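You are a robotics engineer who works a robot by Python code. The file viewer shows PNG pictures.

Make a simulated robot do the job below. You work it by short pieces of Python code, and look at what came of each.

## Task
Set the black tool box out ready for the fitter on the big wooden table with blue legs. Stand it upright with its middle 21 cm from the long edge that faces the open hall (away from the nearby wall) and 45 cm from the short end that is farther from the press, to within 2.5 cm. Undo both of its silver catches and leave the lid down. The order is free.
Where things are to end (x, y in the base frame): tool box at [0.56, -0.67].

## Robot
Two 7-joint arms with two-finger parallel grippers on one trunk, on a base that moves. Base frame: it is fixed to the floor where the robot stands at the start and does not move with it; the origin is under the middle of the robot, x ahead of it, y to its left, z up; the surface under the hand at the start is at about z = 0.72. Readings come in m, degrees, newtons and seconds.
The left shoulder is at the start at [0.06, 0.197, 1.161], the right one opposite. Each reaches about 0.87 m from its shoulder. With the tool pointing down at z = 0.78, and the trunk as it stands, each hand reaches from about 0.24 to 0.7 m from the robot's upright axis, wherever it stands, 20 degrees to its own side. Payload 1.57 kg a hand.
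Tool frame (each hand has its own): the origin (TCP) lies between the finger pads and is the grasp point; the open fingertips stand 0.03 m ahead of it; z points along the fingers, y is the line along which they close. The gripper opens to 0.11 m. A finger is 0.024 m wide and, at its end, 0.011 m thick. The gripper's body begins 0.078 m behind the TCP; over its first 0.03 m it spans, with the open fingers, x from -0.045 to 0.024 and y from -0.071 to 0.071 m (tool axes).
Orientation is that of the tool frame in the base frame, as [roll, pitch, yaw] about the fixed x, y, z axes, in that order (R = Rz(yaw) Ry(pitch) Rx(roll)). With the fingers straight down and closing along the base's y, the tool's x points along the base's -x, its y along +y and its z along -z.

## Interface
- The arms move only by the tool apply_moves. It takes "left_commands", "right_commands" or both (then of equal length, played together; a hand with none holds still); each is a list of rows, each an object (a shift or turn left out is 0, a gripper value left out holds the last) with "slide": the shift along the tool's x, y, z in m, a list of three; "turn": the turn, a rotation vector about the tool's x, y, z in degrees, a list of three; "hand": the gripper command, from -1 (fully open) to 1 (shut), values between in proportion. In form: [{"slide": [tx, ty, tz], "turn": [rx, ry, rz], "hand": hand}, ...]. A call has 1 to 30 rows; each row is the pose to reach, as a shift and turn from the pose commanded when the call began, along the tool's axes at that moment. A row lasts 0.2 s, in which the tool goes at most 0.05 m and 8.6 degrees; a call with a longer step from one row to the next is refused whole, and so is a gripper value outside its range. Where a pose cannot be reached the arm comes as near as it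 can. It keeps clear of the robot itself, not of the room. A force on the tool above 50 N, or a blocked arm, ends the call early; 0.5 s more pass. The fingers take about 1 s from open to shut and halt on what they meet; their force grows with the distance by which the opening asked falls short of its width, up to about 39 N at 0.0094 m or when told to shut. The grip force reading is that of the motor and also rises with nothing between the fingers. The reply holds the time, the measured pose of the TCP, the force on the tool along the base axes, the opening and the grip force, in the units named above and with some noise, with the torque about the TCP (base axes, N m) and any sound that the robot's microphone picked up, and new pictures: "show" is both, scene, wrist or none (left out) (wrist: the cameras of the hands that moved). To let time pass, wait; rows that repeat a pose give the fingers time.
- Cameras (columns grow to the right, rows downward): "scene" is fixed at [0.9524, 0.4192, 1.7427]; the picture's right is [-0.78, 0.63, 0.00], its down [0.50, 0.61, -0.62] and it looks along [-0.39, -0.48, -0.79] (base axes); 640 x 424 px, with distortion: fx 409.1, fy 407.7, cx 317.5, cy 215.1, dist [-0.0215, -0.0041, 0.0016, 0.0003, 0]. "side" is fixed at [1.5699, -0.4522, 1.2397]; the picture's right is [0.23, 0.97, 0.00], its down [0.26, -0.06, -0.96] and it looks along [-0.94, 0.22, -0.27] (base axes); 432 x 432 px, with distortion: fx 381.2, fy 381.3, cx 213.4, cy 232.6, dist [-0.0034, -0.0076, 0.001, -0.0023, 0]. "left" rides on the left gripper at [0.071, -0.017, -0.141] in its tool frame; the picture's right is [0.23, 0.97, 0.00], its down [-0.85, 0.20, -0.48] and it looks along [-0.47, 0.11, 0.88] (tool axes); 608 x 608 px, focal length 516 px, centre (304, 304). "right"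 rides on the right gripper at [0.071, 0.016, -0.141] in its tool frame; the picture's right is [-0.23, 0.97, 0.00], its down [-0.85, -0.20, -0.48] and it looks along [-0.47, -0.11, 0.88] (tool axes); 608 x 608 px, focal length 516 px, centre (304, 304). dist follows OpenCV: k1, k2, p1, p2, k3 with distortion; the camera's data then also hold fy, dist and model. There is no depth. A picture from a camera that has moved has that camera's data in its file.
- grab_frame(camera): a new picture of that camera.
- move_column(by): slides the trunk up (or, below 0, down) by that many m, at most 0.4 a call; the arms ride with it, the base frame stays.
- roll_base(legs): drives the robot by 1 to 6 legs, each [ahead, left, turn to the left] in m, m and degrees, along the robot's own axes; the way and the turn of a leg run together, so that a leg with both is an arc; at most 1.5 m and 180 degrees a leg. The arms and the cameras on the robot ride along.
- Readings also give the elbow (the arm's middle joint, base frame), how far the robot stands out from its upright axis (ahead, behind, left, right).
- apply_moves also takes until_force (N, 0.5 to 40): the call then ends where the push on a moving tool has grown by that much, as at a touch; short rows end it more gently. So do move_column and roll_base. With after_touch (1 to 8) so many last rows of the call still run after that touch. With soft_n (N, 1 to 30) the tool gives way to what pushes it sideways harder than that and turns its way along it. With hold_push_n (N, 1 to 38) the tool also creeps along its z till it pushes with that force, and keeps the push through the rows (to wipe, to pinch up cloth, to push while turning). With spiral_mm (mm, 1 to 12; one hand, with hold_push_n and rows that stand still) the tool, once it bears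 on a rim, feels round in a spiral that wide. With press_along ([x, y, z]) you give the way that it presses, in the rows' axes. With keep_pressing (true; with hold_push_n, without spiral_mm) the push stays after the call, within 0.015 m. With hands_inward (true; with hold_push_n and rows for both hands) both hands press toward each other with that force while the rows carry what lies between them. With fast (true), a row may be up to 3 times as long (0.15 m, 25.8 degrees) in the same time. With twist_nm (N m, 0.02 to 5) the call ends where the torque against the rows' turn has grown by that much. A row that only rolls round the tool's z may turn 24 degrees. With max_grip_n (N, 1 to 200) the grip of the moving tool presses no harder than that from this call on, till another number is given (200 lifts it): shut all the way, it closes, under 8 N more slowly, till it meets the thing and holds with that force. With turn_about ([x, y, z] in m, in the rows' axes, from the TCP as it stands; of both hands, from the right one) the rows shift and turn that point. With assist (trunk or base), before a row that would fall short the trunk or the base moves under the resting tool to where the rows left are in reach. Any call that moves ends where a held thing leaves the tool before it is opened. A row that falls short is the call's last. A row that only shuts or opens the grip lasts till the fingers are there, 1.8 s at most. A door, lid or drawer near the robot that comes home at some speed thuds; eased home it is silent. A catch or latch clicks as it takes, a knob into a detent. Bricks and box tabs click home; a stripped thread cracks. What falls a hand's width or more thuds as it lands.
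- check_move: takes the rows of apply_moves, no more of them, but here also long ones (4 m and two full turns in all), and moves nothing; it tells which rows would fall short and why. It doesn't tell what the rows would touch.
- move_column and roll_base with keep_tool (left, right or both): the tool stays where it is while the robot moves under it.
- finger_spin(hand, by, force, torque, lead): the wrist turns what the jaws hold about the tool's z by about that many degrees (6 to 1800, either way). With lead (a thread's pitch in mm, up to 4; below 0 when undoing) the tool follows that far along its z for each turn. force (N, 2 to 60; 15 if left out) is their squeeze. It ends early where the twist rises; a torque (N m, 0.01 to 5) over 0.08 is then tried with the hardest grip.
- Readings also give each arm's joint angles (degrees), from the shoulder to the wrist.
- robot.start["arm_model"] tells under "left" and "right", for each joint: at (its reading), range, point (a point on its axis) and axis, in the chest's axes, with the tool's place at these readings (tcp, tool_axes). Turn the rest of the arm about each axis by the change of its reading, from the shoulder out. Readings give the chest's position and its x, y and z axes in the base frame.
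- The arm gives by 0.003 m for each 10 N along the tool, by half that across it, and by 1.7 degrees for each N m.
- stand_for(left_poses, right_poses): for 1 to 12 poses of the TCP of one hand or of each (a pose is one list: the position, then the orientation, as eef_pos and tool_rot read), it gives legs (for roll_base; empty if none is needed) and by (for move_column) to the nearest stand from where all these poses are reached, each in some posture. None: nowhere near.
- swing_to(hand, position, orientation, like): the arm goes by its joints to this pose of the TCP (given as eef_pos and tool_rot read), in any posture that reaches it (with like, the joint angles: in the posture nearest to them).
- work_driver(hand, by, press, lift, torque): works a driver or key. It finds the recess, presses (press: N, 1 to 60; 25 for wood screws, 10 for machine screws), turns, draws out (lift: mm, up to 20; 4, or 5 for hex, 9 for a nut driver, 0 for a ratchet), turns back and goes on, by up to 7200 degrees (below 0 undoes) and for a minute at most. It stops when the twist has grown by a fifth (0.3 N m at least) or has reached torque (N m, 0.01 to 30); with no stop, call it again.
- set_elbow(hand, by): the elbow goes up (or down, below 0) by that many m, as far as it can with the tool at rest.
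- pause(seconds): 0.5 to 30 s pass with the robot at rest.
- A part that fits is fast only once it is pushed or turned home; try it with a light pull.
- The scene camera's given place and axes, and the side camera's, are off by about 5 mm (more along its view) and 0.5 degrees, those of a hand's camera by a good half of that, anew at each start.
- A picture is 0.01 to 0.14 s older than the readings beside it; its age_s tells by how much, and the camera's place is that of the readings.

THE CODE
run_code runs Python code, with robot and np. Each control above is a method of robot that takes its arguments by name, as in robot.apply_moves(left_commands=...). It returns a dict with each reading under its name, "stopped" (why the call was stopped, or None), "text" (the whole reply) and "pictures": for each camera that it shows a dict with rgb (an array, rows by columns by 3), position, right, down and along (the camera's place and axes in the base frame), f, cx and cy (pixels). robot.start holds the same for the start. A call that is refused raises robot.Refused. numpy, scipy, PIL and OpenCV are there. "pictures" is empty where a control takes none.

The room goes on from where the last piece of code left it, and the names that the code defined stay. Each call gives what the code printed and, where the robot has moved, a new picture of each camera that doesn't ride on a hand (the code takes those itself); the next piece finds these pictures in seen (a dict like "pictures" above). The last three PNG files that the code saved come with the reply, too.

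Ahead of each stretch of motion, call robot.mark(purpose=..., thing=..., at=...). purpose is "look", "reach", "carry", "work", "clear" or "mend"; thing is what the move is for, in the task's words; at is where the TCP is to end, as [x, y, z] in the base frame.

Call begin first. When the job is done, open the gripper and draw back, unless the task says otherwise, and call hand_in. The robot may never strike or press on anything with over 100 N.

Request:
begin()

```text
The code runs in /workdir/runs/start0.
time: 0.0
left_eef_pos: [0.4128, 0.1806, 1.0636]
left_tool_rot: [-179.9, -0.1, -179.9]
left_ft_force: [0.1, 0.9, -0.4]
left_torque: [0.05, -0.02, -0.04]
left_grip_width: 0.1101
left_grasp_force: 0.1
left_joint angles: [-1.3, 8.6, 1.5, 117.9, -0.3, 53.5, 3.0]
left_elbow: [0.1416, 0.1949, 1.4646]
right_eef_pos: [0.4012, -0.2053, 1.1587]
right_tool_rot: [-179.9, -0.2, -180.0]
right_ft_force: [-0.8, -0.7, 0.1]
right_torque: [0.0, -0.02, -0.03]
right_grip_width: 0.1102
right_grasp_force: 0.1
right_joint angles: [0.3, -0.1, -1.1, 109.3, -0.1, 70.8, -1.3]
right_elbow: [0.0946, -0.1986, 1.4706]
trunk travel left (down, up): [-0.656, 0.334]
robot x, y, heading: [-0.0023, 0.0001, 0.2]
stands out: [0.458, 0.289, 0.266, 0.276]
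chest position: [0.0021, -0.0008, 1.1599]
chest axes: [[1.0, 0.0, -0.0016], [0.0, 1.0, 0.0001], [0.0016, -0.0001, 1.0]]
at 0 s; pictures: scene, side
```

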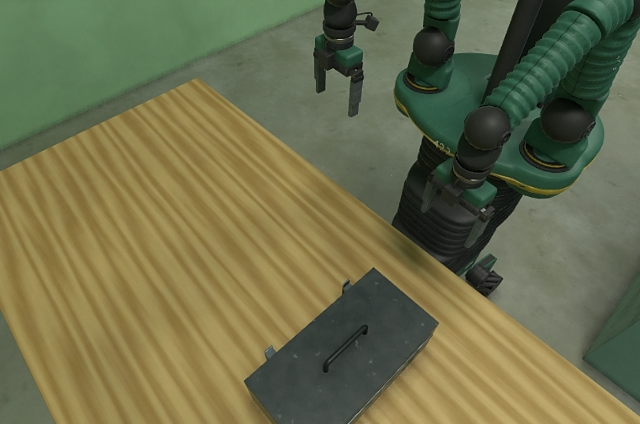

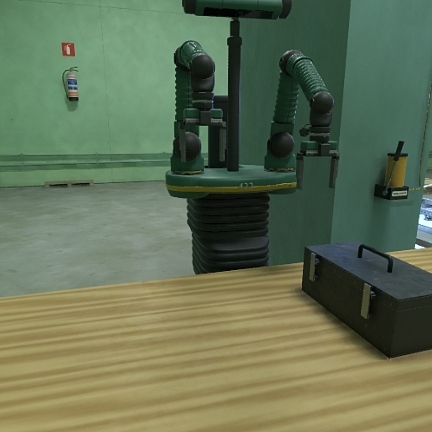

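```python
from PIL import Image
import cv2
print(robot.start.keys())
print(robot.start['arm_model'])
P={}
for c in ['scene','side','left','right']:
    r=robot.grab_frame(camera=c)
    p=r['pictures'][c]; P[c]=p
    print(c,{k:v for k,v in p.items() if k!='rgb'})
    Image.fromarray(p['rgb']).save(f'{c}0.png')
def up(p,name,box=None,s=3):
    im=Image.fromarray(p['rgb'])
    if box: im=im.crop(box)
    im.resize((im.width*s,im.height*s),Image.BICUBIC).save(name)
up(P['scene'],'a.png',(220,240,460,424),5)
up(P['left'],'b.png',None,1)
up(P['right'],'c.png',None,1)
```

```text
dict_keys(['stopped', 'text', 'time', 'left_eef_pos', 'left_tool_rot', 'left_ft_force', 'left_torque', 'left_grip_width', 'left_grasp_force', 'left_joint angles', 'left_elbow', 'right_eef_pos', 'right_tool_rot', 'right_ft_force', 'right_torque', 'right_grip_width', 'right_grasp_force', 'right_joint angles', 'right_elbow', 'trunk travel left (down, up)', 'robot x, y, heading', 'stands out', 'chest position', 'chest axes', 'pictures', 'arm_model'])
{'left': {'at': [-1.32, 8.55, 1.54, 117.92, -0.28, 53.49, 3.01], 'range': [[-129.0, 129.0], [-18.0, 155.0], [-147.0, 147.0], [2.0, 147.0], [-164.0, 164.0], [-115.0, 115.0], [-172.0, 172.0]], 'point': [[0.0583, 0.1973, -0.099], [0.0582, 0.1973, 0.001], [0.0719, 0.197, 0.0932], [0.1389, 0.1945, 0.3031], [0.2395, 0.1894, 0.2729], [0.4087, 0.1805, 0.1481], [0.4088, 0.1805, 0.0781]], 'axis': [[-0.0016, 0.0001, 1.0], [0.0231, 0.9997, 0.0], [-0.1471, 0.0034, -0.9891], [0.0495, 0.9988, -0.004], [-0.804, 0.0422, 0.5931], [0.0525, 0.9986, 0.0], [-0.0023, 0.0001, 1.0]], 'slides': [False, False, False, False, False, False, False], 'tcp': [0.4092, 0.1804, -0.0949], 'tool_axes': [[-1.0, 0.0, -0.0023], [0.0, 1.0, -0.0001], [0.0023, -0.0001, -1.0]]}, 'right': {'at': [0.28,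 -0.1, -1.06, 109.3, -0.06, 70.76, -1.31], 'range': [[-129.0, 129.0], [-18.0, 155.0], [-147.0, 147.0], [2.0, 147.0], [-164.0, 164.0], [-115.0, 115.0], [-172.0, 172.0]], 'point': [[0.0583, -0.1971, -0.0989], [0.0582, -0.1971, 0.0011], [0.0578, -0.1971, 0.0943], [0.0926, -0.1979, 0.3118], [0.1977, -0.2004, 0.3129], [0.3965, -0.205, 0.244], [0.3966, -0.2051, 0.174]], 'axis': [[0.0016, -0.0001, -1.0], [0.0049, 1.0, -0.0001], [-0.0033, 0.0001, 1.0], [0.0234, 0.9997, 0.0], [0.9446, -0.0221, -0.3274], [0.023, 0.9997, -0.0011], [0.0021, -0.0011, -1.0]], 'slides': [False, False, False, False, False, False, False], 'tcp': [0.397, -0.2053, 0.001], 'tool_axes': [[-1.0, 0.0001, -0.0021], [0.0001, 1.0, -0.0011], [0.0021, -0.0011, -1.0]]}}
scene {'position': array([0.9524, 0.4192, 1.7427]), 'right': array([-0.775,  0.632,  0.   ]), 'down': array([ 0.4969,  0.6092, -0.6181]), 'along': array([-0.3906, -0.479 , -0.7861]), 'f': 409.1, 'cx': 317.5, 'cy': 215.1, 'fy': 407.7, 'dist': array([-0.0215, -0.0041,  0.0016,  0.0003,  0.    ]), 'model': 'radial', 'age_s': 0.055}
side {'position': array([ 1.5699, -0.4522,  1.2397]), 'right': array([0.231, 0.973, 0.   ]), 'down': array([ 0.2642, -0.0627, -0.9624]), 'along': array([-0.9364,  0.2223, -0.2715]), 'f': 381.2, 'cx': 213.4, 'cy': 232.6, 'fy': 381.3, 'dist': array([-0.0034, -0.0076,  0.001 , -0.0023,  0.    ]), 'model': 'radial', 'age_s': 0.055}
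left {'position': array([0.3422, 0.1639, 1.2028]), 'right': array([-2.265e-01,  9.741e-01,  2.000e-04]), 'down': array([0.8556, 0.1988, 0.478 ]), 'along': array([ 0.4654,  0.1085, -0.8784]), 'f': 516.5, 'cx': 304.0, 'cy': 304.0, 'age_s': 0.047}
right {'position': array([ 0.3299, -0.1883,  1.2999]), 'right': array([ 2.278e-01,  9.737e-01, -3.000e-04]), 'down': array([ 0.855 , -0.1999,  0.4786]), 'along': array([ 0.466 , -0.1092, -0.8781]), 'f': 516.5, 'cx': 304.0, 'cy': 304.0, 'age_s': 0.038}
at 0 s; pictures: a.png, b.png, c.png
```

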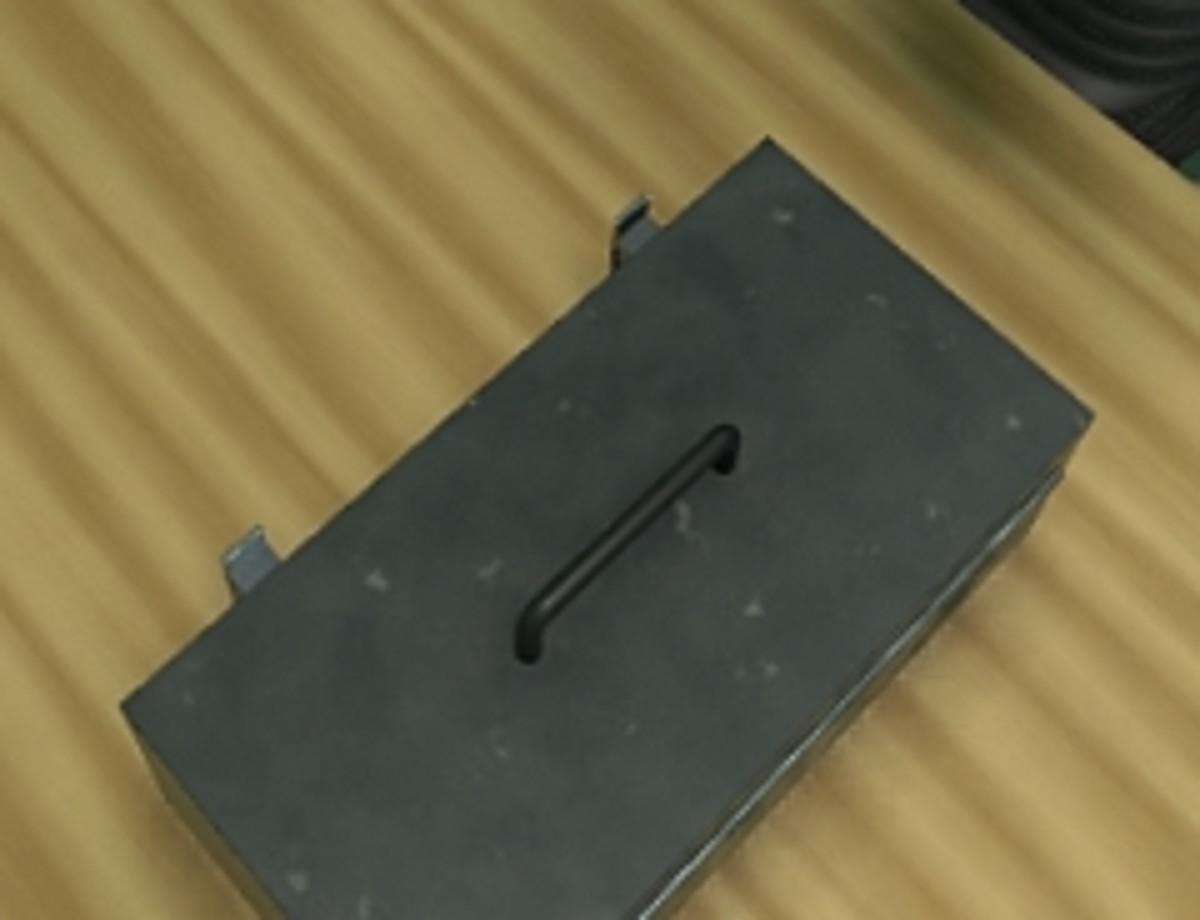

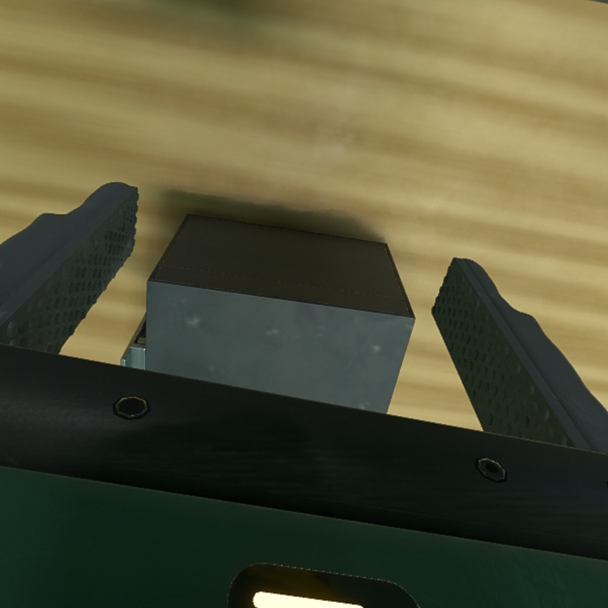

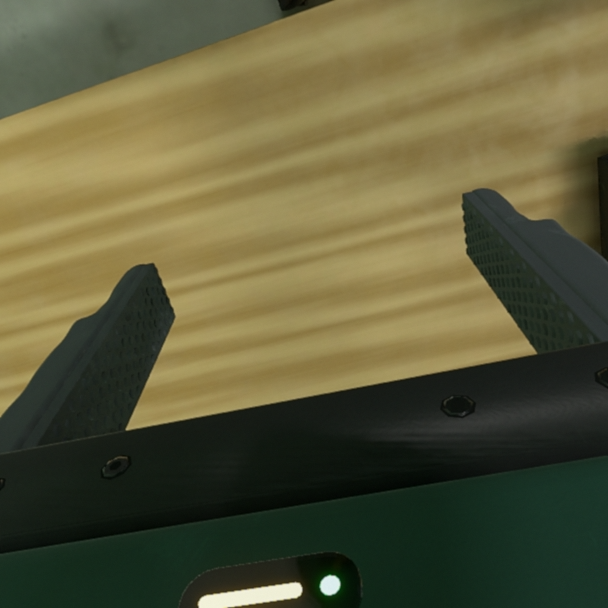

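```python
def avg(c,n=8):
    ps=[robot.grab_frame(camera=c)['pictures'][c] for _ in range(n)]
    p=dict(ps[-1]); p['rgb']=np.mean([q['rgb'].astype(float) for q in ps],0).round().astype(np.uint8); return p
for c in P: P[c]=avg(c)
def up(p,name,box=None,s=3,g=1.0):
    a=(255*(p['rgb']/255.)**g).astype(np.uint8)
    im=Image.fromarray(a)
    if box: im=im.crop(box)
    im.resize((im.width*s,im.height*s),Image.BICUBIC).save(name)
up(P['side'],'a.png',(292,230,432,370),8,0.6)
up(P['left'],'b.png',(100,290,180,390),10,0.6)
up(P['scene'],'c.png',(0,0,640,424),2)
```

```text
at 0 s; pictures: a.png, b.png, c.png
```

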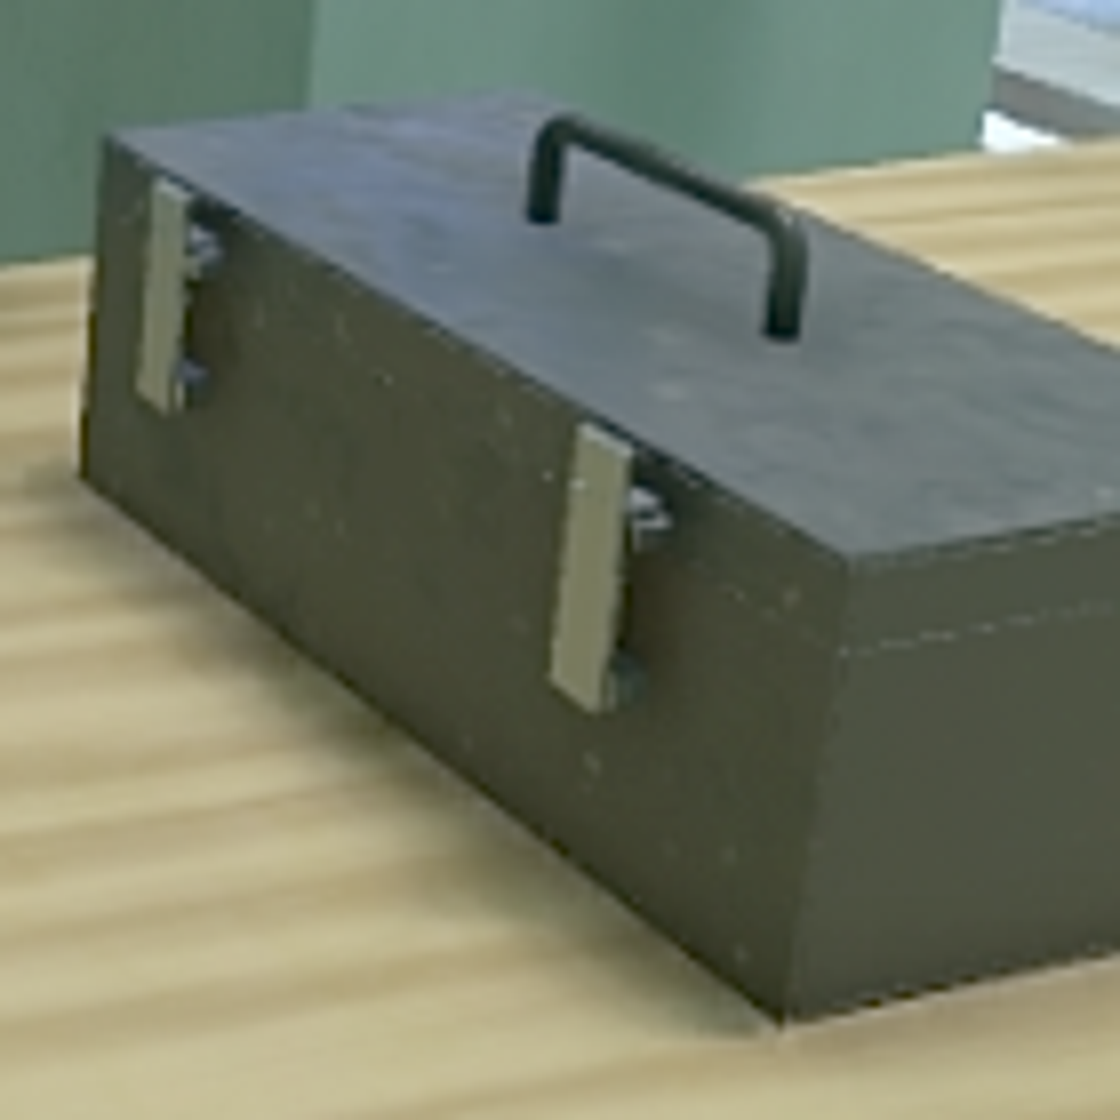

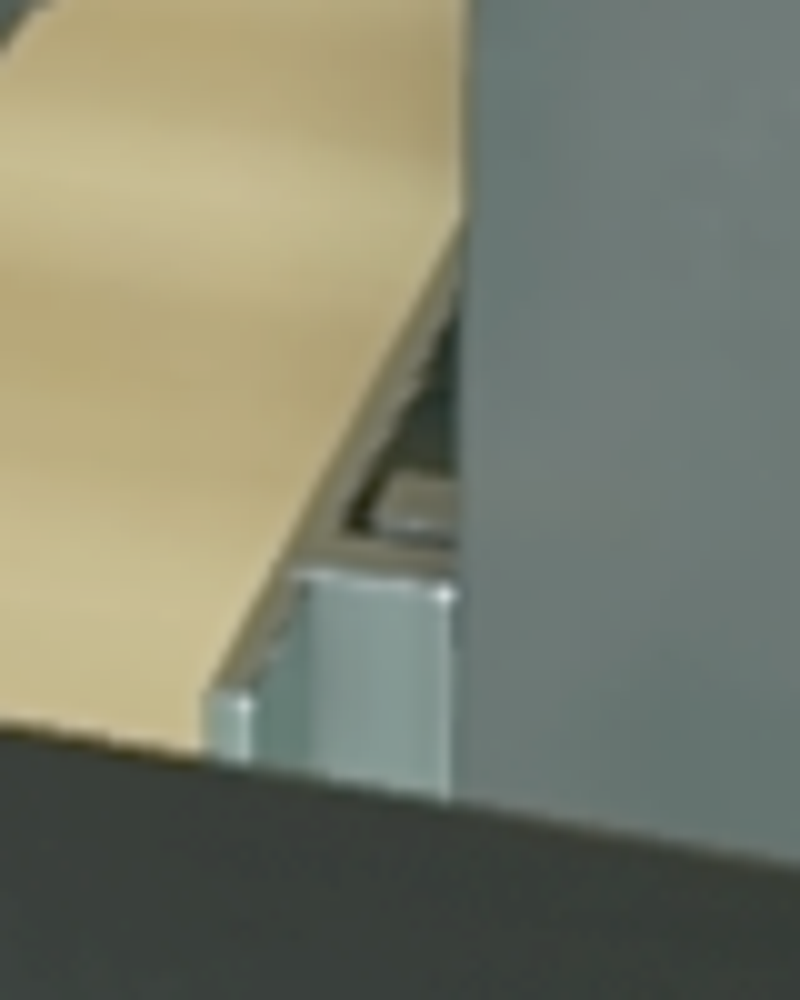

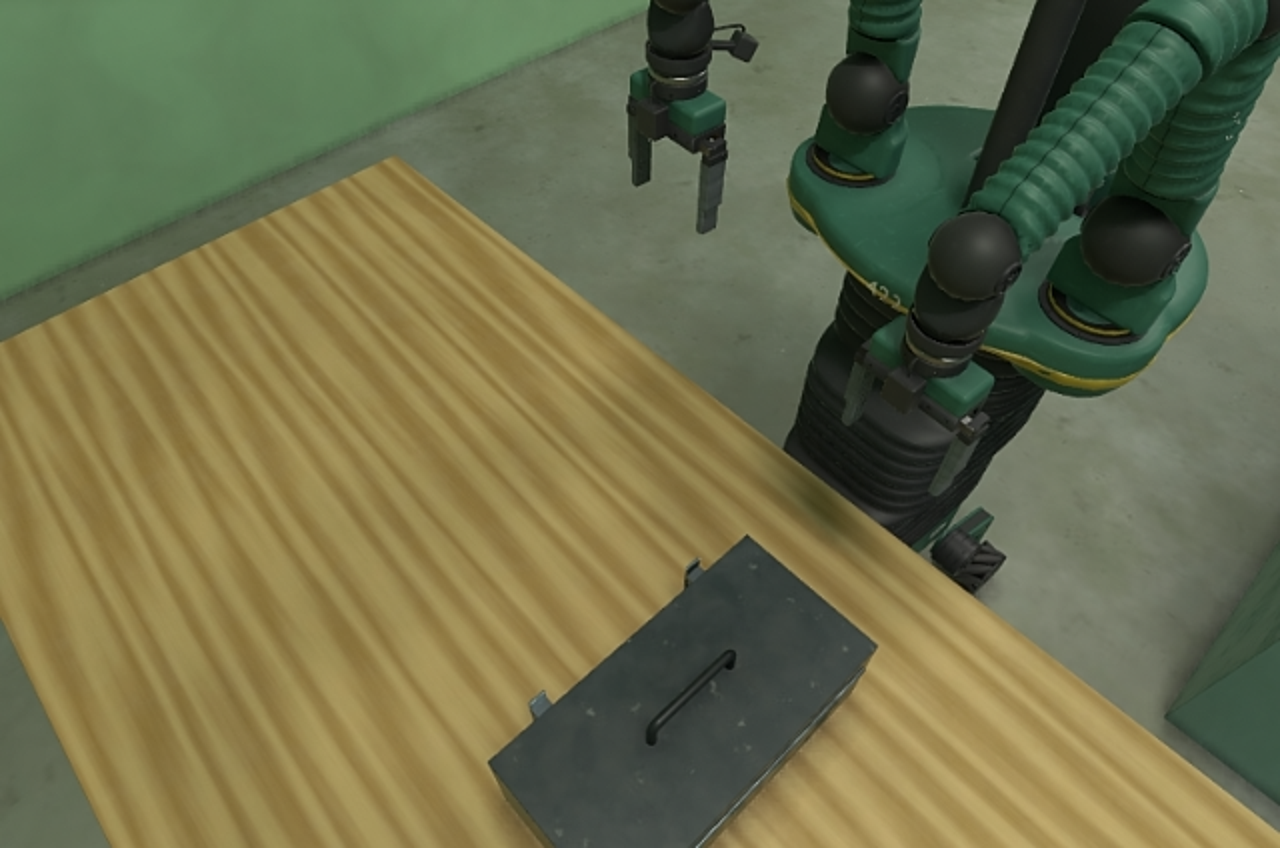

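```python
from scipy.spatial.transform import Rotation as Rot
def ray(p,u,v):
    K=np.array([[p['f'],0,p['cx']],[0,p.get('fy',p['f']),p['cy']],[0,0,1.]])
    d=p.get('dist',None)
    if d is None: x,y=(u-p['cx'])/p['f'],(v-p['cy'])/p['f']
    else: x,y=cv2.undistortPoints(np.array([[[u,v]]],float),K,np.array(d,float))[0,0]
    r=x*p['right']+y*p['down']+p['along']; return np.array(p['position']),r/np.linalg.norm(r)
def proj(p,X):
    X=np.atleast_2d(X)-p['position']
    R=np.array([p['right'],p['down'],p['along']]); c=X@R.T
    K=np.array([[p['f'],0,p['cx']],[0,p.get('fy',p['f']),p['cy']],[0,0,1.]])
    return cv2.projectPoints(c.reshape(-1,1,3),np.zeros(3),np.zeros(3),K,np.array(p.get('dist',np.zeros(5)),float))[0][:,0]
def tri(*obs):
    A=np.zeros((3,3));b=np.zeros(3);rs=[]
    for p,u,v in obs:
        o,d=ray(p,u,v);M=np.eye(3)-np.outer(d,d);A+=M;b+=M@o;rs.append((o,M))
    X=np.linalg.solve(A,b);return X.round(4),[round(float(np.linalg.norm(M@(X-o))),4) for o,M in rs]
def onz(p,u,v,z):
    o,d=ray(p,u,v);return (o+d*(z-o[2])/d[2]).round(4)
S,D,L,Rr=P['scene'],P['side'],P['left'],P['right']
s=lambda u,v:(S,220+u/5,240+v/5); d=lambda u,v:(D,292+u/8,230+v/8); l=lambda u,v:(L,100+u/10,290+v/10)
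print('A',tri(s(768,136),d(107,135),(L,148.5,281)),tri(s(768,136),d(107,135)),tri(s(768,136),(L,148.5,281)))
print('B',tri(s(121,707),d(848,560)))
print('C',tri(s(1095,414),d(525,88),(L,415,318)),tri(s(1095,414),(L,415,318)))
print('Abot',tri(d(80,478),(L,188,214)))
print('foot1',tri(s(724,464),d(542,216)),'foot2',tri(s(528,654),d(782,334)))
print('top1',tri(s(727,435),d(553,126)),'top2',tri(s(529,620),d(788,222)))
print('catch1 top',tri(s(645,195),d(157,178),l(205,690)),tri(s(616,219),d(186,195)))
print('catch2 top',tri(s(258,526),d(585,424)),tri(s(224,555),d(630,450)))
for z in (0.72,0.73):
    print(z,'Bbot',onz(*d(783,1028),z),'Abot',onz(*d(80,478),z),onz(L,188,214,z),onz(L,387,243,z))
    print('table',[onz(S,u/2,v/2,z) for u,v in [(393,156),(0,343),(785,452),(1280,833),(0,620),(110,848)]])
```

```text
A (array([0.5198, 0.0974, 0.8717]), [0.0064, 0.0029, 0.006]) (array([0.5132, 0.1004, 0.8663]), [0.0002, 0.0002]) (array([0.5193, 0.0994, 0.8784]), [0.0053, 0.0053])
B (array([0.9114, 0.1285, 0.8649]), [0.0006, 0.0006])
C (array([0.5068, 0.2935, 0.8713]), [0.0077, 0.0013, 0.007]) (array([0.5072, 0.294 , 0.8726]), [0.0073, 0.0073])
Abot (array([0.525 , 0.0921, 0.7244]), [0.0003, 0.0003])
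foot1 (array([0.6458, 0.2095, 0.8681]), [0.0016, 0.0016]) foot2 (array([0.7667, 0.2184, 0.8679]), [0.0013, 0.0013])
top1 (array([0.6479, 0.2089, 0.9031]), [0.002, 0.002]) top2 (array([0.7654, 0.2167, 0.9064]), [0.0019, 0.0019])
catch1 top (array([0.5887, 0.084 , 0.8763]), [0.0067, 0.0023, 0.0061]) (array([0.6032, 0.0884, 0.8714]), [0.0016, 0.0016])
catch2 top (array([0.8238, 0.104 , 0.8716]), [0.0005, 0.0005]) (array([0.8429, 0.1056, 0.8714]), [0.0001, 0.0001])
0.72 Bbot [0.9168 0.1241 0.72  ] Abot [0.5163 0.097  0.72  ] [0.5265 0.0912 0.72  ] [0.5116 0.2887 0.72  ]
table [array([ 0.3705, -1.1291,  0.72  ]), array([ 1.1893, -1.068 ,  0.72  ]), array([ 0.2905, -0.0227,  0.72  ]), array([0.2398, 0.7323, 0.72  ]), array([ 1.3234, -0.4965,  0.72  ]), array([ 1.2968, -0.1117,  0.72  ])]
0.73 Bbot [0.9294 0.113  0.73  ] Abot [0.5366 0.0865 0.73  ] [0.5227 0.0927 0.73  ] [0.5081 0.2861 0.73  ]
table [array([ 0.3762, -1.114 ,  0.73  ]), array([ 1.1869, -1.0534,  0.73  ]), array([ 0.2969, -0.0184,  0.73  ]), array([0.2468, 0.7293, 0.73  ]), array([ 1.3197, -0.4876,  0.73  ]), array([ 1.2934, -0.1065,  0.73  ])]
at 0 s; pictures: none, as the robot has not moved
```

```python
def onplane(p,u,v,X0,n):
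    o,dd=ray(p,u,v);return o+dd*((X0-o)@n)/(dd@n)
for z in (0.865,0.868,0.871): print(z,onz(L,148.5,281,z),onz(L,415,318,z))
th=np.radians(4.2); e1=np.array([np.cos(th),np.sin(th),0]); e2=np.array([-np.sin(th),np.cos(th),0])
A=onz(L,148.5,281,0.868)
for sdist in (0.066,0.07):
  for nm,uv in dict(tabout=(205,690),tabin=(252,698),corner=(318,577),hookend=(457,590),hookunder=(345,530),peg=(380,520)).items():
    X=onplane(*l(*uv),A+sdist*e1,e1)-A; print(sdist,nm,round(-X@e2,4),round(X[2],4))
B=np.array([0.9114,0.1285,0.8649])
for out in (0.018,0.02):
  for nm,uv in dict(t1=(585,424),t2=(626,452),b1=(552,682),b2=(597,712)).items():
    X=onplane(*d(*uv),B-out*e2,e2)-B; print(out,nm,round(X@e1,4),round(X[2],4))
X=onplane(*d(622,684),B-0.07*e1,e1)-B;print('hinge',-X@e2,X[2])
def Rm(rpy): return Rot.from_euler('xyz',rpy,degrees=True).as_matrix()
def rpy(R): return Rot.from_matrix(R).as_euler('xyz',degrees=True)
R0=np.diag([-1.,1,-1])
def Rz(a): return Rot.from_euler('z',a,degrees=True).as_matrix()
def Ry(a): return Rot.from_euler('y',a,degrees=True).as_matrix()
def Rx(a): return Rot.from_euler('x',a,degrees=True).as_matrix()
def row(p0,Ra,p,R,h=None):
    r={'slide':(Ra.T@(np.array(p)-p0)).tolist(),'turn':Rot.from_matrix(Ra.T@R).as_rotvec(degrees=True).tolist()}
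    if h is not None:r['hand']=float(h)
    return r
st=robot.start
p0=np.array(st['left_eef_pos']);Ra=Rm(st['left_tool_rot'])
for t in (0,10,15,20,25):
    R=Rz(4.2)@Ry(-t)@R0
    print(t,R[:,2].round(2),robot.check_move(left_commands=[row(p0,Ra,[0.69,0.203,0.99],R),row(p0,Ra,[0.718,0.205,0.912],R),row(p0,Ra,[0.718,0.205,0.96],R)])['text'])
```

```text
0.865 [0.5282 0.0912 0.865 ] [0.5139 0.2901 0.865 ]
0.868 [0.5266 0.0919 0.868 ] [0.5124 0.2889 0.868 ]
0.871 [0.5249 0.0925 0.871 ] [0.5109 0.2878 0.871 ]
0.066 tabout 0.0183 0.008
0.066 tabin 0.0147 0.0082
0.066 corner 0.0146 -0.0086
0.066 hookend 0.0039 -0.0092
0.066 hookunder 0.0144 -0.0155
0.066 peg 0.0122 -0.0175
0.07 tabout 0.02 0.0026
0.07 tabin 0.0164 0.0029
0.07 corner 0.0162 -0.0142
0.07 hookend 0.0053 -0.0148
0.07 hookunder 0.0161 -0.0212
0.07 peg 0.0138 -0.0232
0.018 t1 -0.0899 0.0067
0.018 t2 -0.0713 0.0053
0.018 b1 -0.0911 -0.0805
0.018 b2 -0.0702 -0.08
0.02 t1 -0.0876 0.0079
0.02 t2 -0.069 0.0065
0.02 b1 -0.0888 -0.079
0.02 b2 -0.0679 -0.0785
hinge 0.010044389315886443 -0.07177700216794436
0 [ 0.  0. -1.] left hand would fall short: row 1, 2, 3 (row 1: the arm is stretched; short by 0.01 m and 0.0 degrees; no clear posture reaches the last pose from here; it does with the base 0.1 m ahead and 0.0 to the left; it does with the tool turned by [2.0, -30.0, 0.0] degrees about the base axes; with assist the robot looks for a place from which the rows are in reach)
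10 [ 0.17  0.01 -0.98] every row is in reach
15 [ 0.26  0.02 -0.97] every row is in reach
20 [ 0.34  0.03 -0.94] every row is in reach
25 [ 0.42  0.03 -0.91] every row is in reach
at 0 s; pictures: scene, side
```

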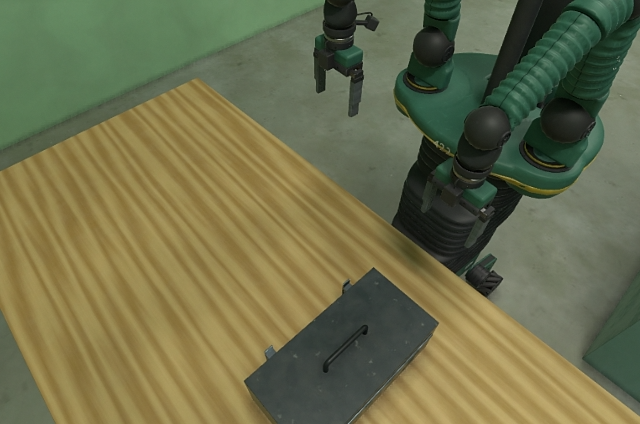

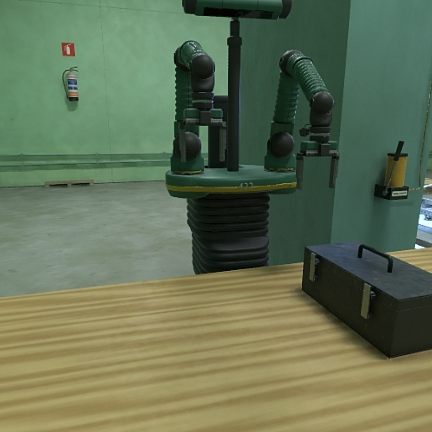

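```python
from scipy.spatial.transform import Slerp
from scipy.interpolate import PchipInterpolator
def hw(w): return float(np.clip(1-2*w/0.11,-1,1))
def pose(r,h): return np.array(r[h+'_eef_pos']),Rm(r[h+'_tool_rot'])
def path(p0,Ra,wps,h0=None,h1=None,step=0.035,astep=6.5,n=None,ease=True):
    ps=np.array([p0]+[w[0] for w in wps],float);Rs=Rot.from_matrix([Ra]+[w[1] for w in wps])
    c=[max(np.linalg.norm(ps[i+1]-ps[i])/step,np.degrees((Rs[i].inv()*Rs[i+1]).magnitude())/astep,1e-3) for i in range(len(wps))]
    t=np.r_[0,np.cumsum(c)];T=t[-1]
    if n is None:n=int(np.ceil(T*(1.15 if ease else 1)))
    u=np.arange(1,n+1)/n
    if ease:u=u-0.3*np.sin(2*np.pi*u)/(2*np.pi)
    f=PchipInterpolator(t,ps);sl=Slerp(t,Rs)
    return [row(p0,Ra,f(min(x*T,T)),sl(min(x*T,T)).as_matrix(),None if h1 is None else (h1 if h0 is None else h0+(h1-h0)*x)) for x in u]
def rep(r,hs=('left',)):
    print('stopped',r['stopped'],'t',r['time'],'base',r['robot x, y, heading'],'chest',r['chest position'])
    for h in hs: print(h,{k[len(h)+1:]:v for k,v in r.items() if k.startswith(h+'_')})
    for ln in r['text'].splitlines():
        if not ln.startswith(('left_','right_','time','trunk travel','robot x','stands out','chest')): print('  >',ln)
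Rg=Rz(4.2)@Ry(-20)@R0
G=np.array([0.716,0.206,0.909])
robot.mark(purpose='reach',thing='tool box handle',at=G.tolist())
rows=path(p0,Ra,[(G-0.09*Rg[:,2],Rg)],h0=-1,h1=hw(0.07))
r=robot.apply_moves(left_commands=rows);rep(r)
L1=avg('left');up(L1,'a.png',None,2,0.7)
```

```text
stopped None t 2.7 base [-0.0023, 0.0001, 0.2] chest [0.0026, -0.0001, 1.1611]
left {'eef_pos': [0.6849, 0.2029, 0.9939], 'tool_rot': [179.9, 19.9, -175.7], 'ft_force': [0.3, 0.2, -0.4], 'torque': [0.03, -0.03, 0.03], 'grip_width': 0.0697, 'grasp_force': 0.1, 'joint angles': [-0.5, 47.5, -0.9, 71.7, -1.4, 40.8, 5.3], 'elbow': [0.3167, 0.1964, 1.3439]}
  > left joints allow a turn about the tool's z of: [210.0, -190.0]
at 3 s; pictures: scene, side, a.png
```

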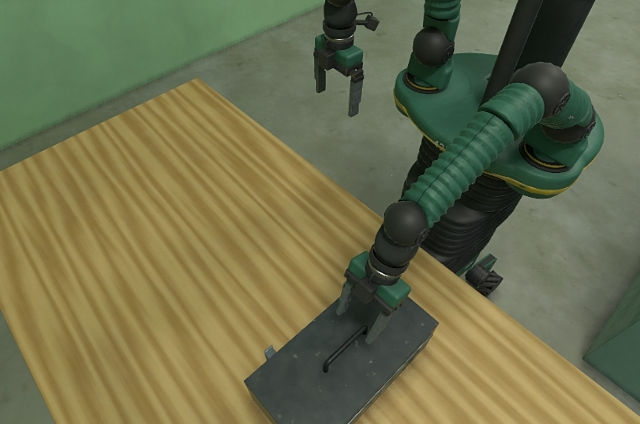

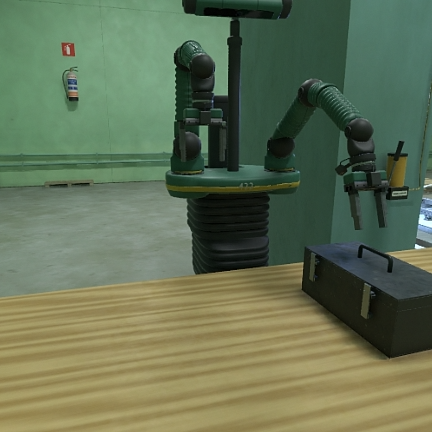

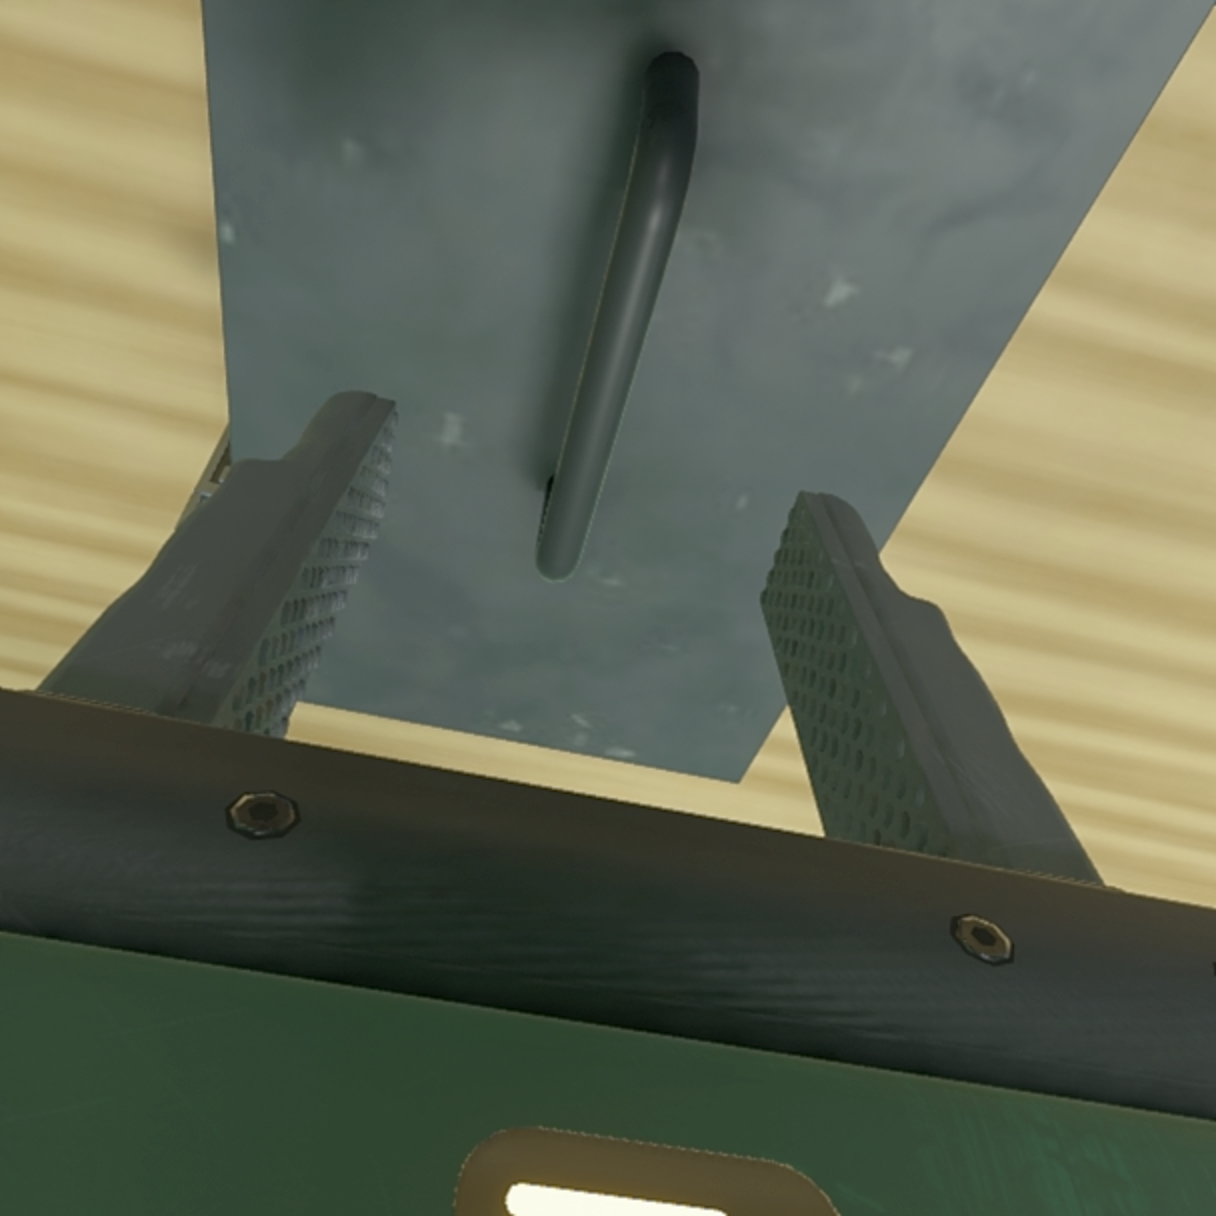

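```python
for z in (0.864,0.868,0.872):
    print(z)
    for nm,(u,v) in dict(e1=(201,0),e2=(230,425),f1=(1216,5),D=(738,783),far=(297,701),foot=(672,76)).items():
        X=onz(L1,u/2,v/2,z);print('  ',nm,X,round((X-G)@e1,4),round((X-G)@e2,4))
    for uv in [(148.5,281),(415,318)]:
        X=onz(L,*uv,z);print('   L0',X,round((X-G)@e1,4),round((X-G)@e2,4))
print(proj(L1,[G,G+0.06*e1,G-0.06*e1])*2)
pL,RL=pose(r,'left')
print('tips',proj(L1,[pL+RL@np.array([a,b*0.0349,0.03]) for a in (0.012,-0.012) for b in (-1,1)])*2)
```

```text
0.864
   e1 [0.6772 0.1001 0.864 ] -0.0465 -0.1028
   e2 [0.7945 0.1087 0.864 ] 0.0712 -0.1028
   f1 [0.6131 0.299  0.864 ] -0.0958 0.1003
   D [0.9149 0.3191 0.864 ] 0.2066 0.0982
   far [0.9293 0.1377 0.864 ] 0.2077 -0.0837
   foot [0.6601 0.2004 0.864 ] -0.0562 -0.0015
   L0 [0.5288 0.091  0.864 ] -0.1951 -0.101
   L0 [0.5144 0.2904 0.864 ] -0.1949 0.0989
0.868
   e1 [0.6755 0.1014 0.868 ] -0.0481 -0.1014
   e2 [0.7908 0.1098 0.868 ] 0.0676 -0.1014
   f1 [0.6124 0.297  0.868 ] -0.0967 0.0983
   D [0.9091 0.3167 0.868 ] 0.2007 0.0963
   far [0.9233 0.1384 0.868 ] 0.2018 -0.0826
   foot [0.6586 0.2001 0.868 ] -0.0577 -0.0017
   L0 [0.5266 0.0919 0.868 ] -0.1972 -0.0999
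   L0 [0.5124 0.2889 0.868 ] -0.197 0.0976
0.872
   e1 [0.6737 0.1028 0.872 ] -0.0497 -0.0998
   e2 [0.787 0.111 0.872] 0.0639 -0.0999
   f1 [0.6117 0.295  0.872 ] -0.0975 0.0964
   D [0.9033 0.3143 0.872 ] 0.1947 0.0943
   far [0.9172 0.139  0.872 ] 0.1958 -0.0816
   foot [0.6572 0.1997 0.872 ] -0.0591 -0.002
   L0 [0.5244 0.0927 0.872 ] -0.1994 -0.099
   L0 [0.5104 0.2875 0.872 ] -0.1991 0.0963
[[606.87761656 406.72018505]
 [559.16359161 580.12080739]
 [676.59196483 153.36676565]]
tips [[417.14489272 400.36529992]
 [813.43634364 488.98825705]
 [398.07174526 527.88212726]
 [772.02786762 606.29691727]]
at 3 s; pictures: none, as the robot has not moved
```

```python
G=np.array([0.718,0.207,0.908])
robot.mark(purpose='reach',thing='tool box handle',at=G.tolist())
rows=path(pL,RL,[(G,Rg)],h0=hw(0.07),h1=hw(0.04),step=0.025)
rows+=[dict(rows[-1],hand=1.0)]
r=robot.apply_moves(left_commands=rows);rep(r)
L2=avg('left',4);up(L2,'a.png',None,1,0.7);r_grip=r
if r['stopped'] is None and 0.006<r['left_grip_width']<0.02 and np.linalg.norm(r['left_ft_force'])<10:
    pL,RL=pose(r,'left')
    T=G+np.array([-0.01,0,0.05])
    robot.mark(purpose='carry',thing='tool box',at=[0.56,-0.67,0.908])
    rows=[row(pL,RL,pL+np.array(dd),RL) for dd in ([0,0,0.005],[0,0,0.014],[-0.003,0,0.03],[-0.01,0,0.05])]
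    r=robot.apply_moves(left_commands=rows);rep(r)
    L3=avg('left',4);up(L3,'b.png',None,1,0.7)
```

```text
stopped None t 4.8 base [-0.0023, 0.0001, 0.2] chest [0.0033, 0.0004, 1.1606]
left {'eef_pos': [0.718, 0.2088, 0.9074], 'tool_rot': [180.0, 20.2, -175.8], 'ft_force': [-0.9, 2.7, 0.3], 'torque': [0.02, 0.03, -0.05], 'grip_width': 0.0119, 'grasp_force': 39.1, 'joint angles': [0.1, 62.4, -0.6, 60.0, -1.3, 37.5, 4.6], 'elbow': [0.3518, 0.1981, 1.2693]}
  > left joints allow a turn about the tool's z of: [200.0, -190.0]
stopped None t 7.2 base [-0.0023, 0.0001, 0.2] chest [0.007, 0.0019, 1.1599]
left {'eef_pos': [0.7069, 0.2069, 0.9613], 'tool_rot': [-179.9, 19.8, -175.9], 'ft_force': [-0.9, 0.0, -25.9], 'torque': [0.05, -0.01, 0.01], 'grip_width': 0.0119, 'grasp_force': 39.1, 'joint angles': [-0.1, 53.6, -0.6, 66.0, -1.2, 40.2, 4.6], 'elbow': [0.3313, 0.195, 1.3152]}
  > left joints allow a turn about the tool's z of: [200.0, -190.0]
at 7 s; pictures: scene, side, a.png, b.png
```

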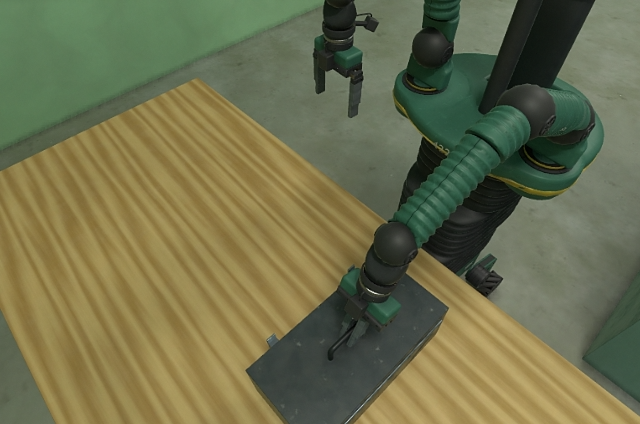

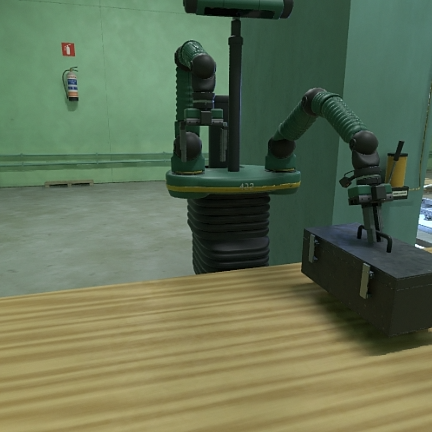

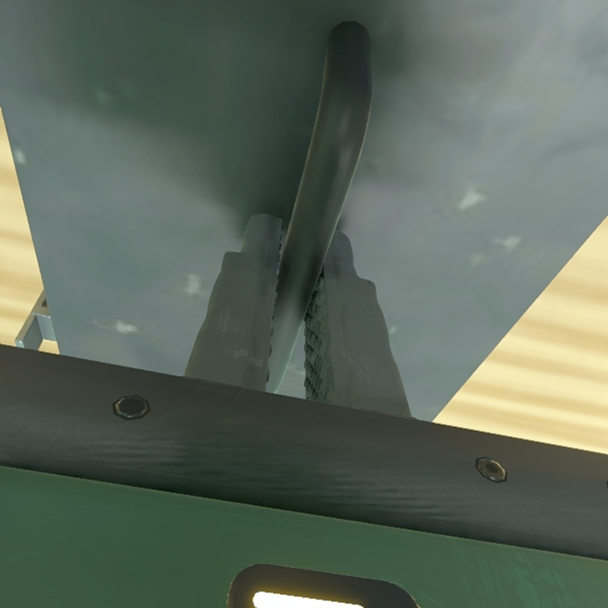

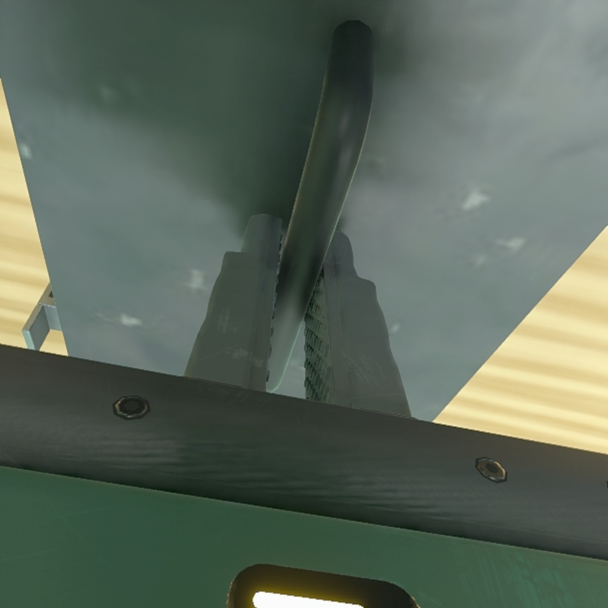

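```python
pL,RL=pose(r,'left');pR,RR=pose(r,'right')
Hc=np.array([0.708,0.207,0.905])
def two(Hc,roll,pl,pr,sp,back=0.010,rollR=None):
    RLg=Rz(4.2)@Rx(-roll)@Ry(-pl)@R0; RRg=Rz(4.2)@Rx(roll if rollR is None else rollR)@Ry(-pr)@R0
    return Hc+sp*e1-back*RLg[:,2],RLg,Hc-sp*e1-back*RRg[:,2],RRg
for roll in (35,42,50):
  for pl,pr in ((25,25),(20,35),(15,40)):
    for sp in (0.03,):
        a,Ra_,b,Rb_=two(Hc,roll,pl,pr,sp)
        sh=np.array([-0.19,-0.2,0.05])
        t=robot.check_move(left_commands=[row(pL,RL,a,Ra_),row(pL,RL,a,Ra_),row(pL,RL,a+[0,0,0.04],Ra_),row(pL,RL,a+sh,Ra_)],right_commands=[row(pR,RR,b-0.07*Rb_[:,2],Rb_,hw(0.035)),row(pR,RR,b,Rb_),row(pR,RR,b+[0,0,0.04],Rb_),row(pR,RR,b+sh,Rb_)])['text']
        print(roll,pl,pr,sp,Ra_[:,2].round(2),Rb_[:,2].round(2),t)
```

```text
35 25 25 0.03 [ 0.46 -0.49 -0.74] [ 0.38  0.55 -0.74] every row is in reach
35 20 35 0.03 [ 0.38 -0.51 -0.77] [ 0.54  0.51 -0.67] every row is in reach
35 15 40 0.03 [ 0.3  -0.53 -0.79] [ 0.61  0.49 -0.63] every row is in reach
42 25 25 0.03 [ 0.47 -0.57 -0.67] [ 0.38  0.64 -0.67] every row is in reach
42 20 35 0.03 [ 0.39 -0.6  -0.7 ] [ 0.53  0.59 -0.61] every row is in reach
42 15 40 0.03 [ 0.31 -0.63 -0.72] [ 0.6   0.56 -0.57] every row is in reach
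50 25 25 0.03 [ 0.47 -0.66 -0.58] [ 0.37  0.72 -0.58] every row is in reach
50 20 35 0.03 [ 0.39 -0.69 -0.6 ] [ 0.53  0.67 -0.53] every row is in reach
50 15 40 0.03 [ 0.31 -0.72 -0.62] [ 0.6   0.63 -0.49] left hand would fall short: row 1, 2, 3 (row 1: the arm is stretched; short by 0.005 m and 4.0 degrees; another posture of the arm reaches the last pose; with assist the robot looks for a place from which the rows are in reach)
at 7 s; pictures: scene, side
```

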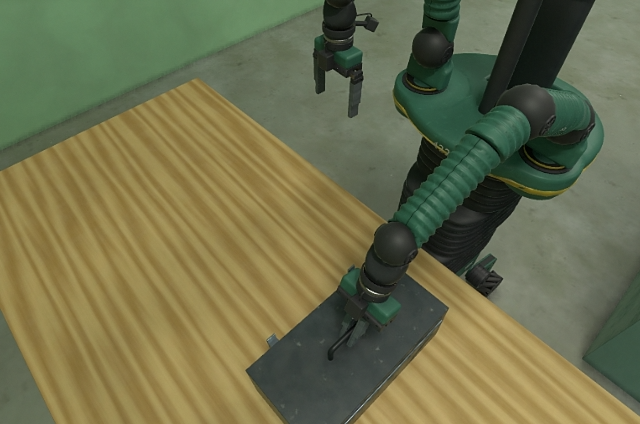

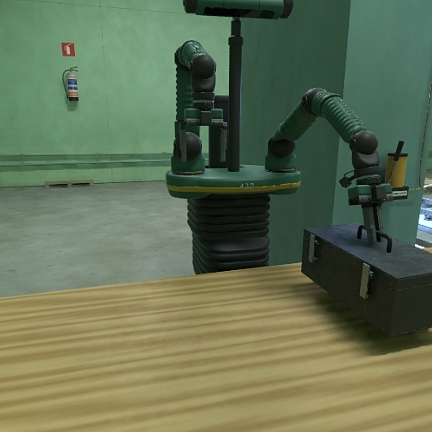

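```python
from scipy.spatial import cKDTree
for roll in (10,20,25,30):
    a,Ra_,b,Rb_=two(Hc,roll,20,30,0.028)
    print(roll,robot.check_move(left_commands=[row(pL,RL,a,Ra_),row(pL,RL,a,Ra_)],right_commands=[row(pR,RR,b-0.07*Rb_[:,2],Rb_,hw(0.035)),row(pR,RR,b,Rb_)])['text'][:250])
def boxpts(x,y,z,h=0.004):
    g=[np.linspace(a,b,max(2,int(abs(b-a)/h)+1)) for a,b in (x,y,z)]
    M=np.stack(np.meshgrid(*g,indexing='ij'),-1);m=np.ones(M.shape[:3],bool);m[1:-1,1:-1,1:-1]=False;return M[m]
def handpts(w,side):
    F=[]
    for sg in (-1,1):
        F+= [boxpts((-.012,.012),(sg*w/2,sg*(w/2+.011)),(0.005,.03),.003),boxpts((-.013,.013),(sg*w/2,sg*(w/2+.017)),(-.03,0.005),.003),boxpts((-.013,.013),(sg*w/2,sg*(w/2+.019)),(-.078,-.03))]
    B=[boxpts((-.045,.024),(-.071,.071),(-.135,-.078),.006),boxpts((-.042,.042),(-.042,.042),(-.29,-.135),.01),boxpts((.03,.1),(-.017*side-.025,-.017*side+.025),(-.19,-.125),.008)]
    return np.vstack(F),np.vstack(B)
posts=np.array([Hc+sg*0.06*e1+[0,0,-z] for sg in (-1,1) for z in np.linspace(0.012,0.037,12)])
for roll in (35,40,45):
  for pl,pr in ((20,25),(20,30),(15,30),(20,35)):
    a,Ra_,b,Rb_=two(Hc,roll,pl,pr,0.028,0.011)
    FL,BL=[a+q@Ra_.T for q in handpts(0.032,1)];FR,BR=[b+q@Rb_.T for q in handpts(0.032,-1)]
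    hh=cKDTree(np.vstack([FL,BL])).query(np.vstack([FR,BR]))[0].min()
    print(roll,pl,pr,'hands',round(hh,4),'lid F',round(FL[:,2].min()-.868,4),round(FR[:,2].min()-.868,4),'lid B',round(BL[:,2].min()-.868,4),round(BR[:,2].min()-.868,4),'post',round(cKDTree(FL).query(posts)[0].min()-.0065,4),round(cKDTree(FR).query(posts)[0].min()-.0065,4))
# bar height from the hand pictures
pg,Rgm=pose(r_grip,'left')
print('bar width px L2', [(round(x,3),proj(L2,pg+x*e1+[0,0,dz])[0].round()) for dz in (0,-0.004) for x in (-0.045,0,0.055)])
up(L2,'a.png',(200,0,440,420),3,0.6)
```

```text
10 every row is in reach
20 every row is in reach
25 every row is in reach
30 every row is in reach
35 20 25 hands 0.001 lid F 0.0035 0.0033 lid B 0.0581 0.054 post 0.0087 0.0157
35 20 30 hands 0.0023 lid F 0.0035 0.0031 lid B 0.0581 0.0496 post 0.0087 0.0152
35 15 30 hands 0.0096 lid F 0.0039 0.0031 lid B 0.0616 0.0496 post 0.0096 0.0152
35 20 35 hands 0.005 lid F 0.0035 0.0031 lid B 0.0581 0.0447 post 0.0087 0.0145
40 20 25 hands 0.0119 lid F 0.0028 0.0026 lid B 0.0491 0.0454 post 0.0081 0.0151
40 20 30 hands 0.0125 lid F 0.0028 0.0024 lid B 0.0491 0.0412 post 0.0081 0.0145
40 15 30 hands 0.0156 lid F 0.0032 0.0024 lid B 0.0525 0.0412 post 0.0092 0.0145
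40 20 35 hands 0.0119 lid F 0.0028 0.0024 lid B 0.0491 0.0367 post 0.0081 0.0138
45 20 25 hands 0.0132 lid F 0.0024 0.0021 lid B 0.0401 0.0367 post 0.0078 0.0145
45 20 30 hands 0.0129 lid F 0.0024 0.002 lid B 0.0401 0.0328 post 0.0078 0.0139
45 15 30 hands 0.0159 lid F 0.0027 0.002 lid B 0.0432 0.0328 post 0.009 0.0139
45 20 35 hands 0.0131 lid F 0.0024 0.002 lid B 0.0401 0.0286 post 0.0078 0.0131
bar width px L2 [(-0.045, array([345., 168.])), (0, array([305., 291.])), (0.055, array([275., 384.])), (-0.045, array([345., 159.])), (0, array([306., 281.])), (0.055, array([276., 376.]))]
at 7 s; pictures: scene, side, a.png
```

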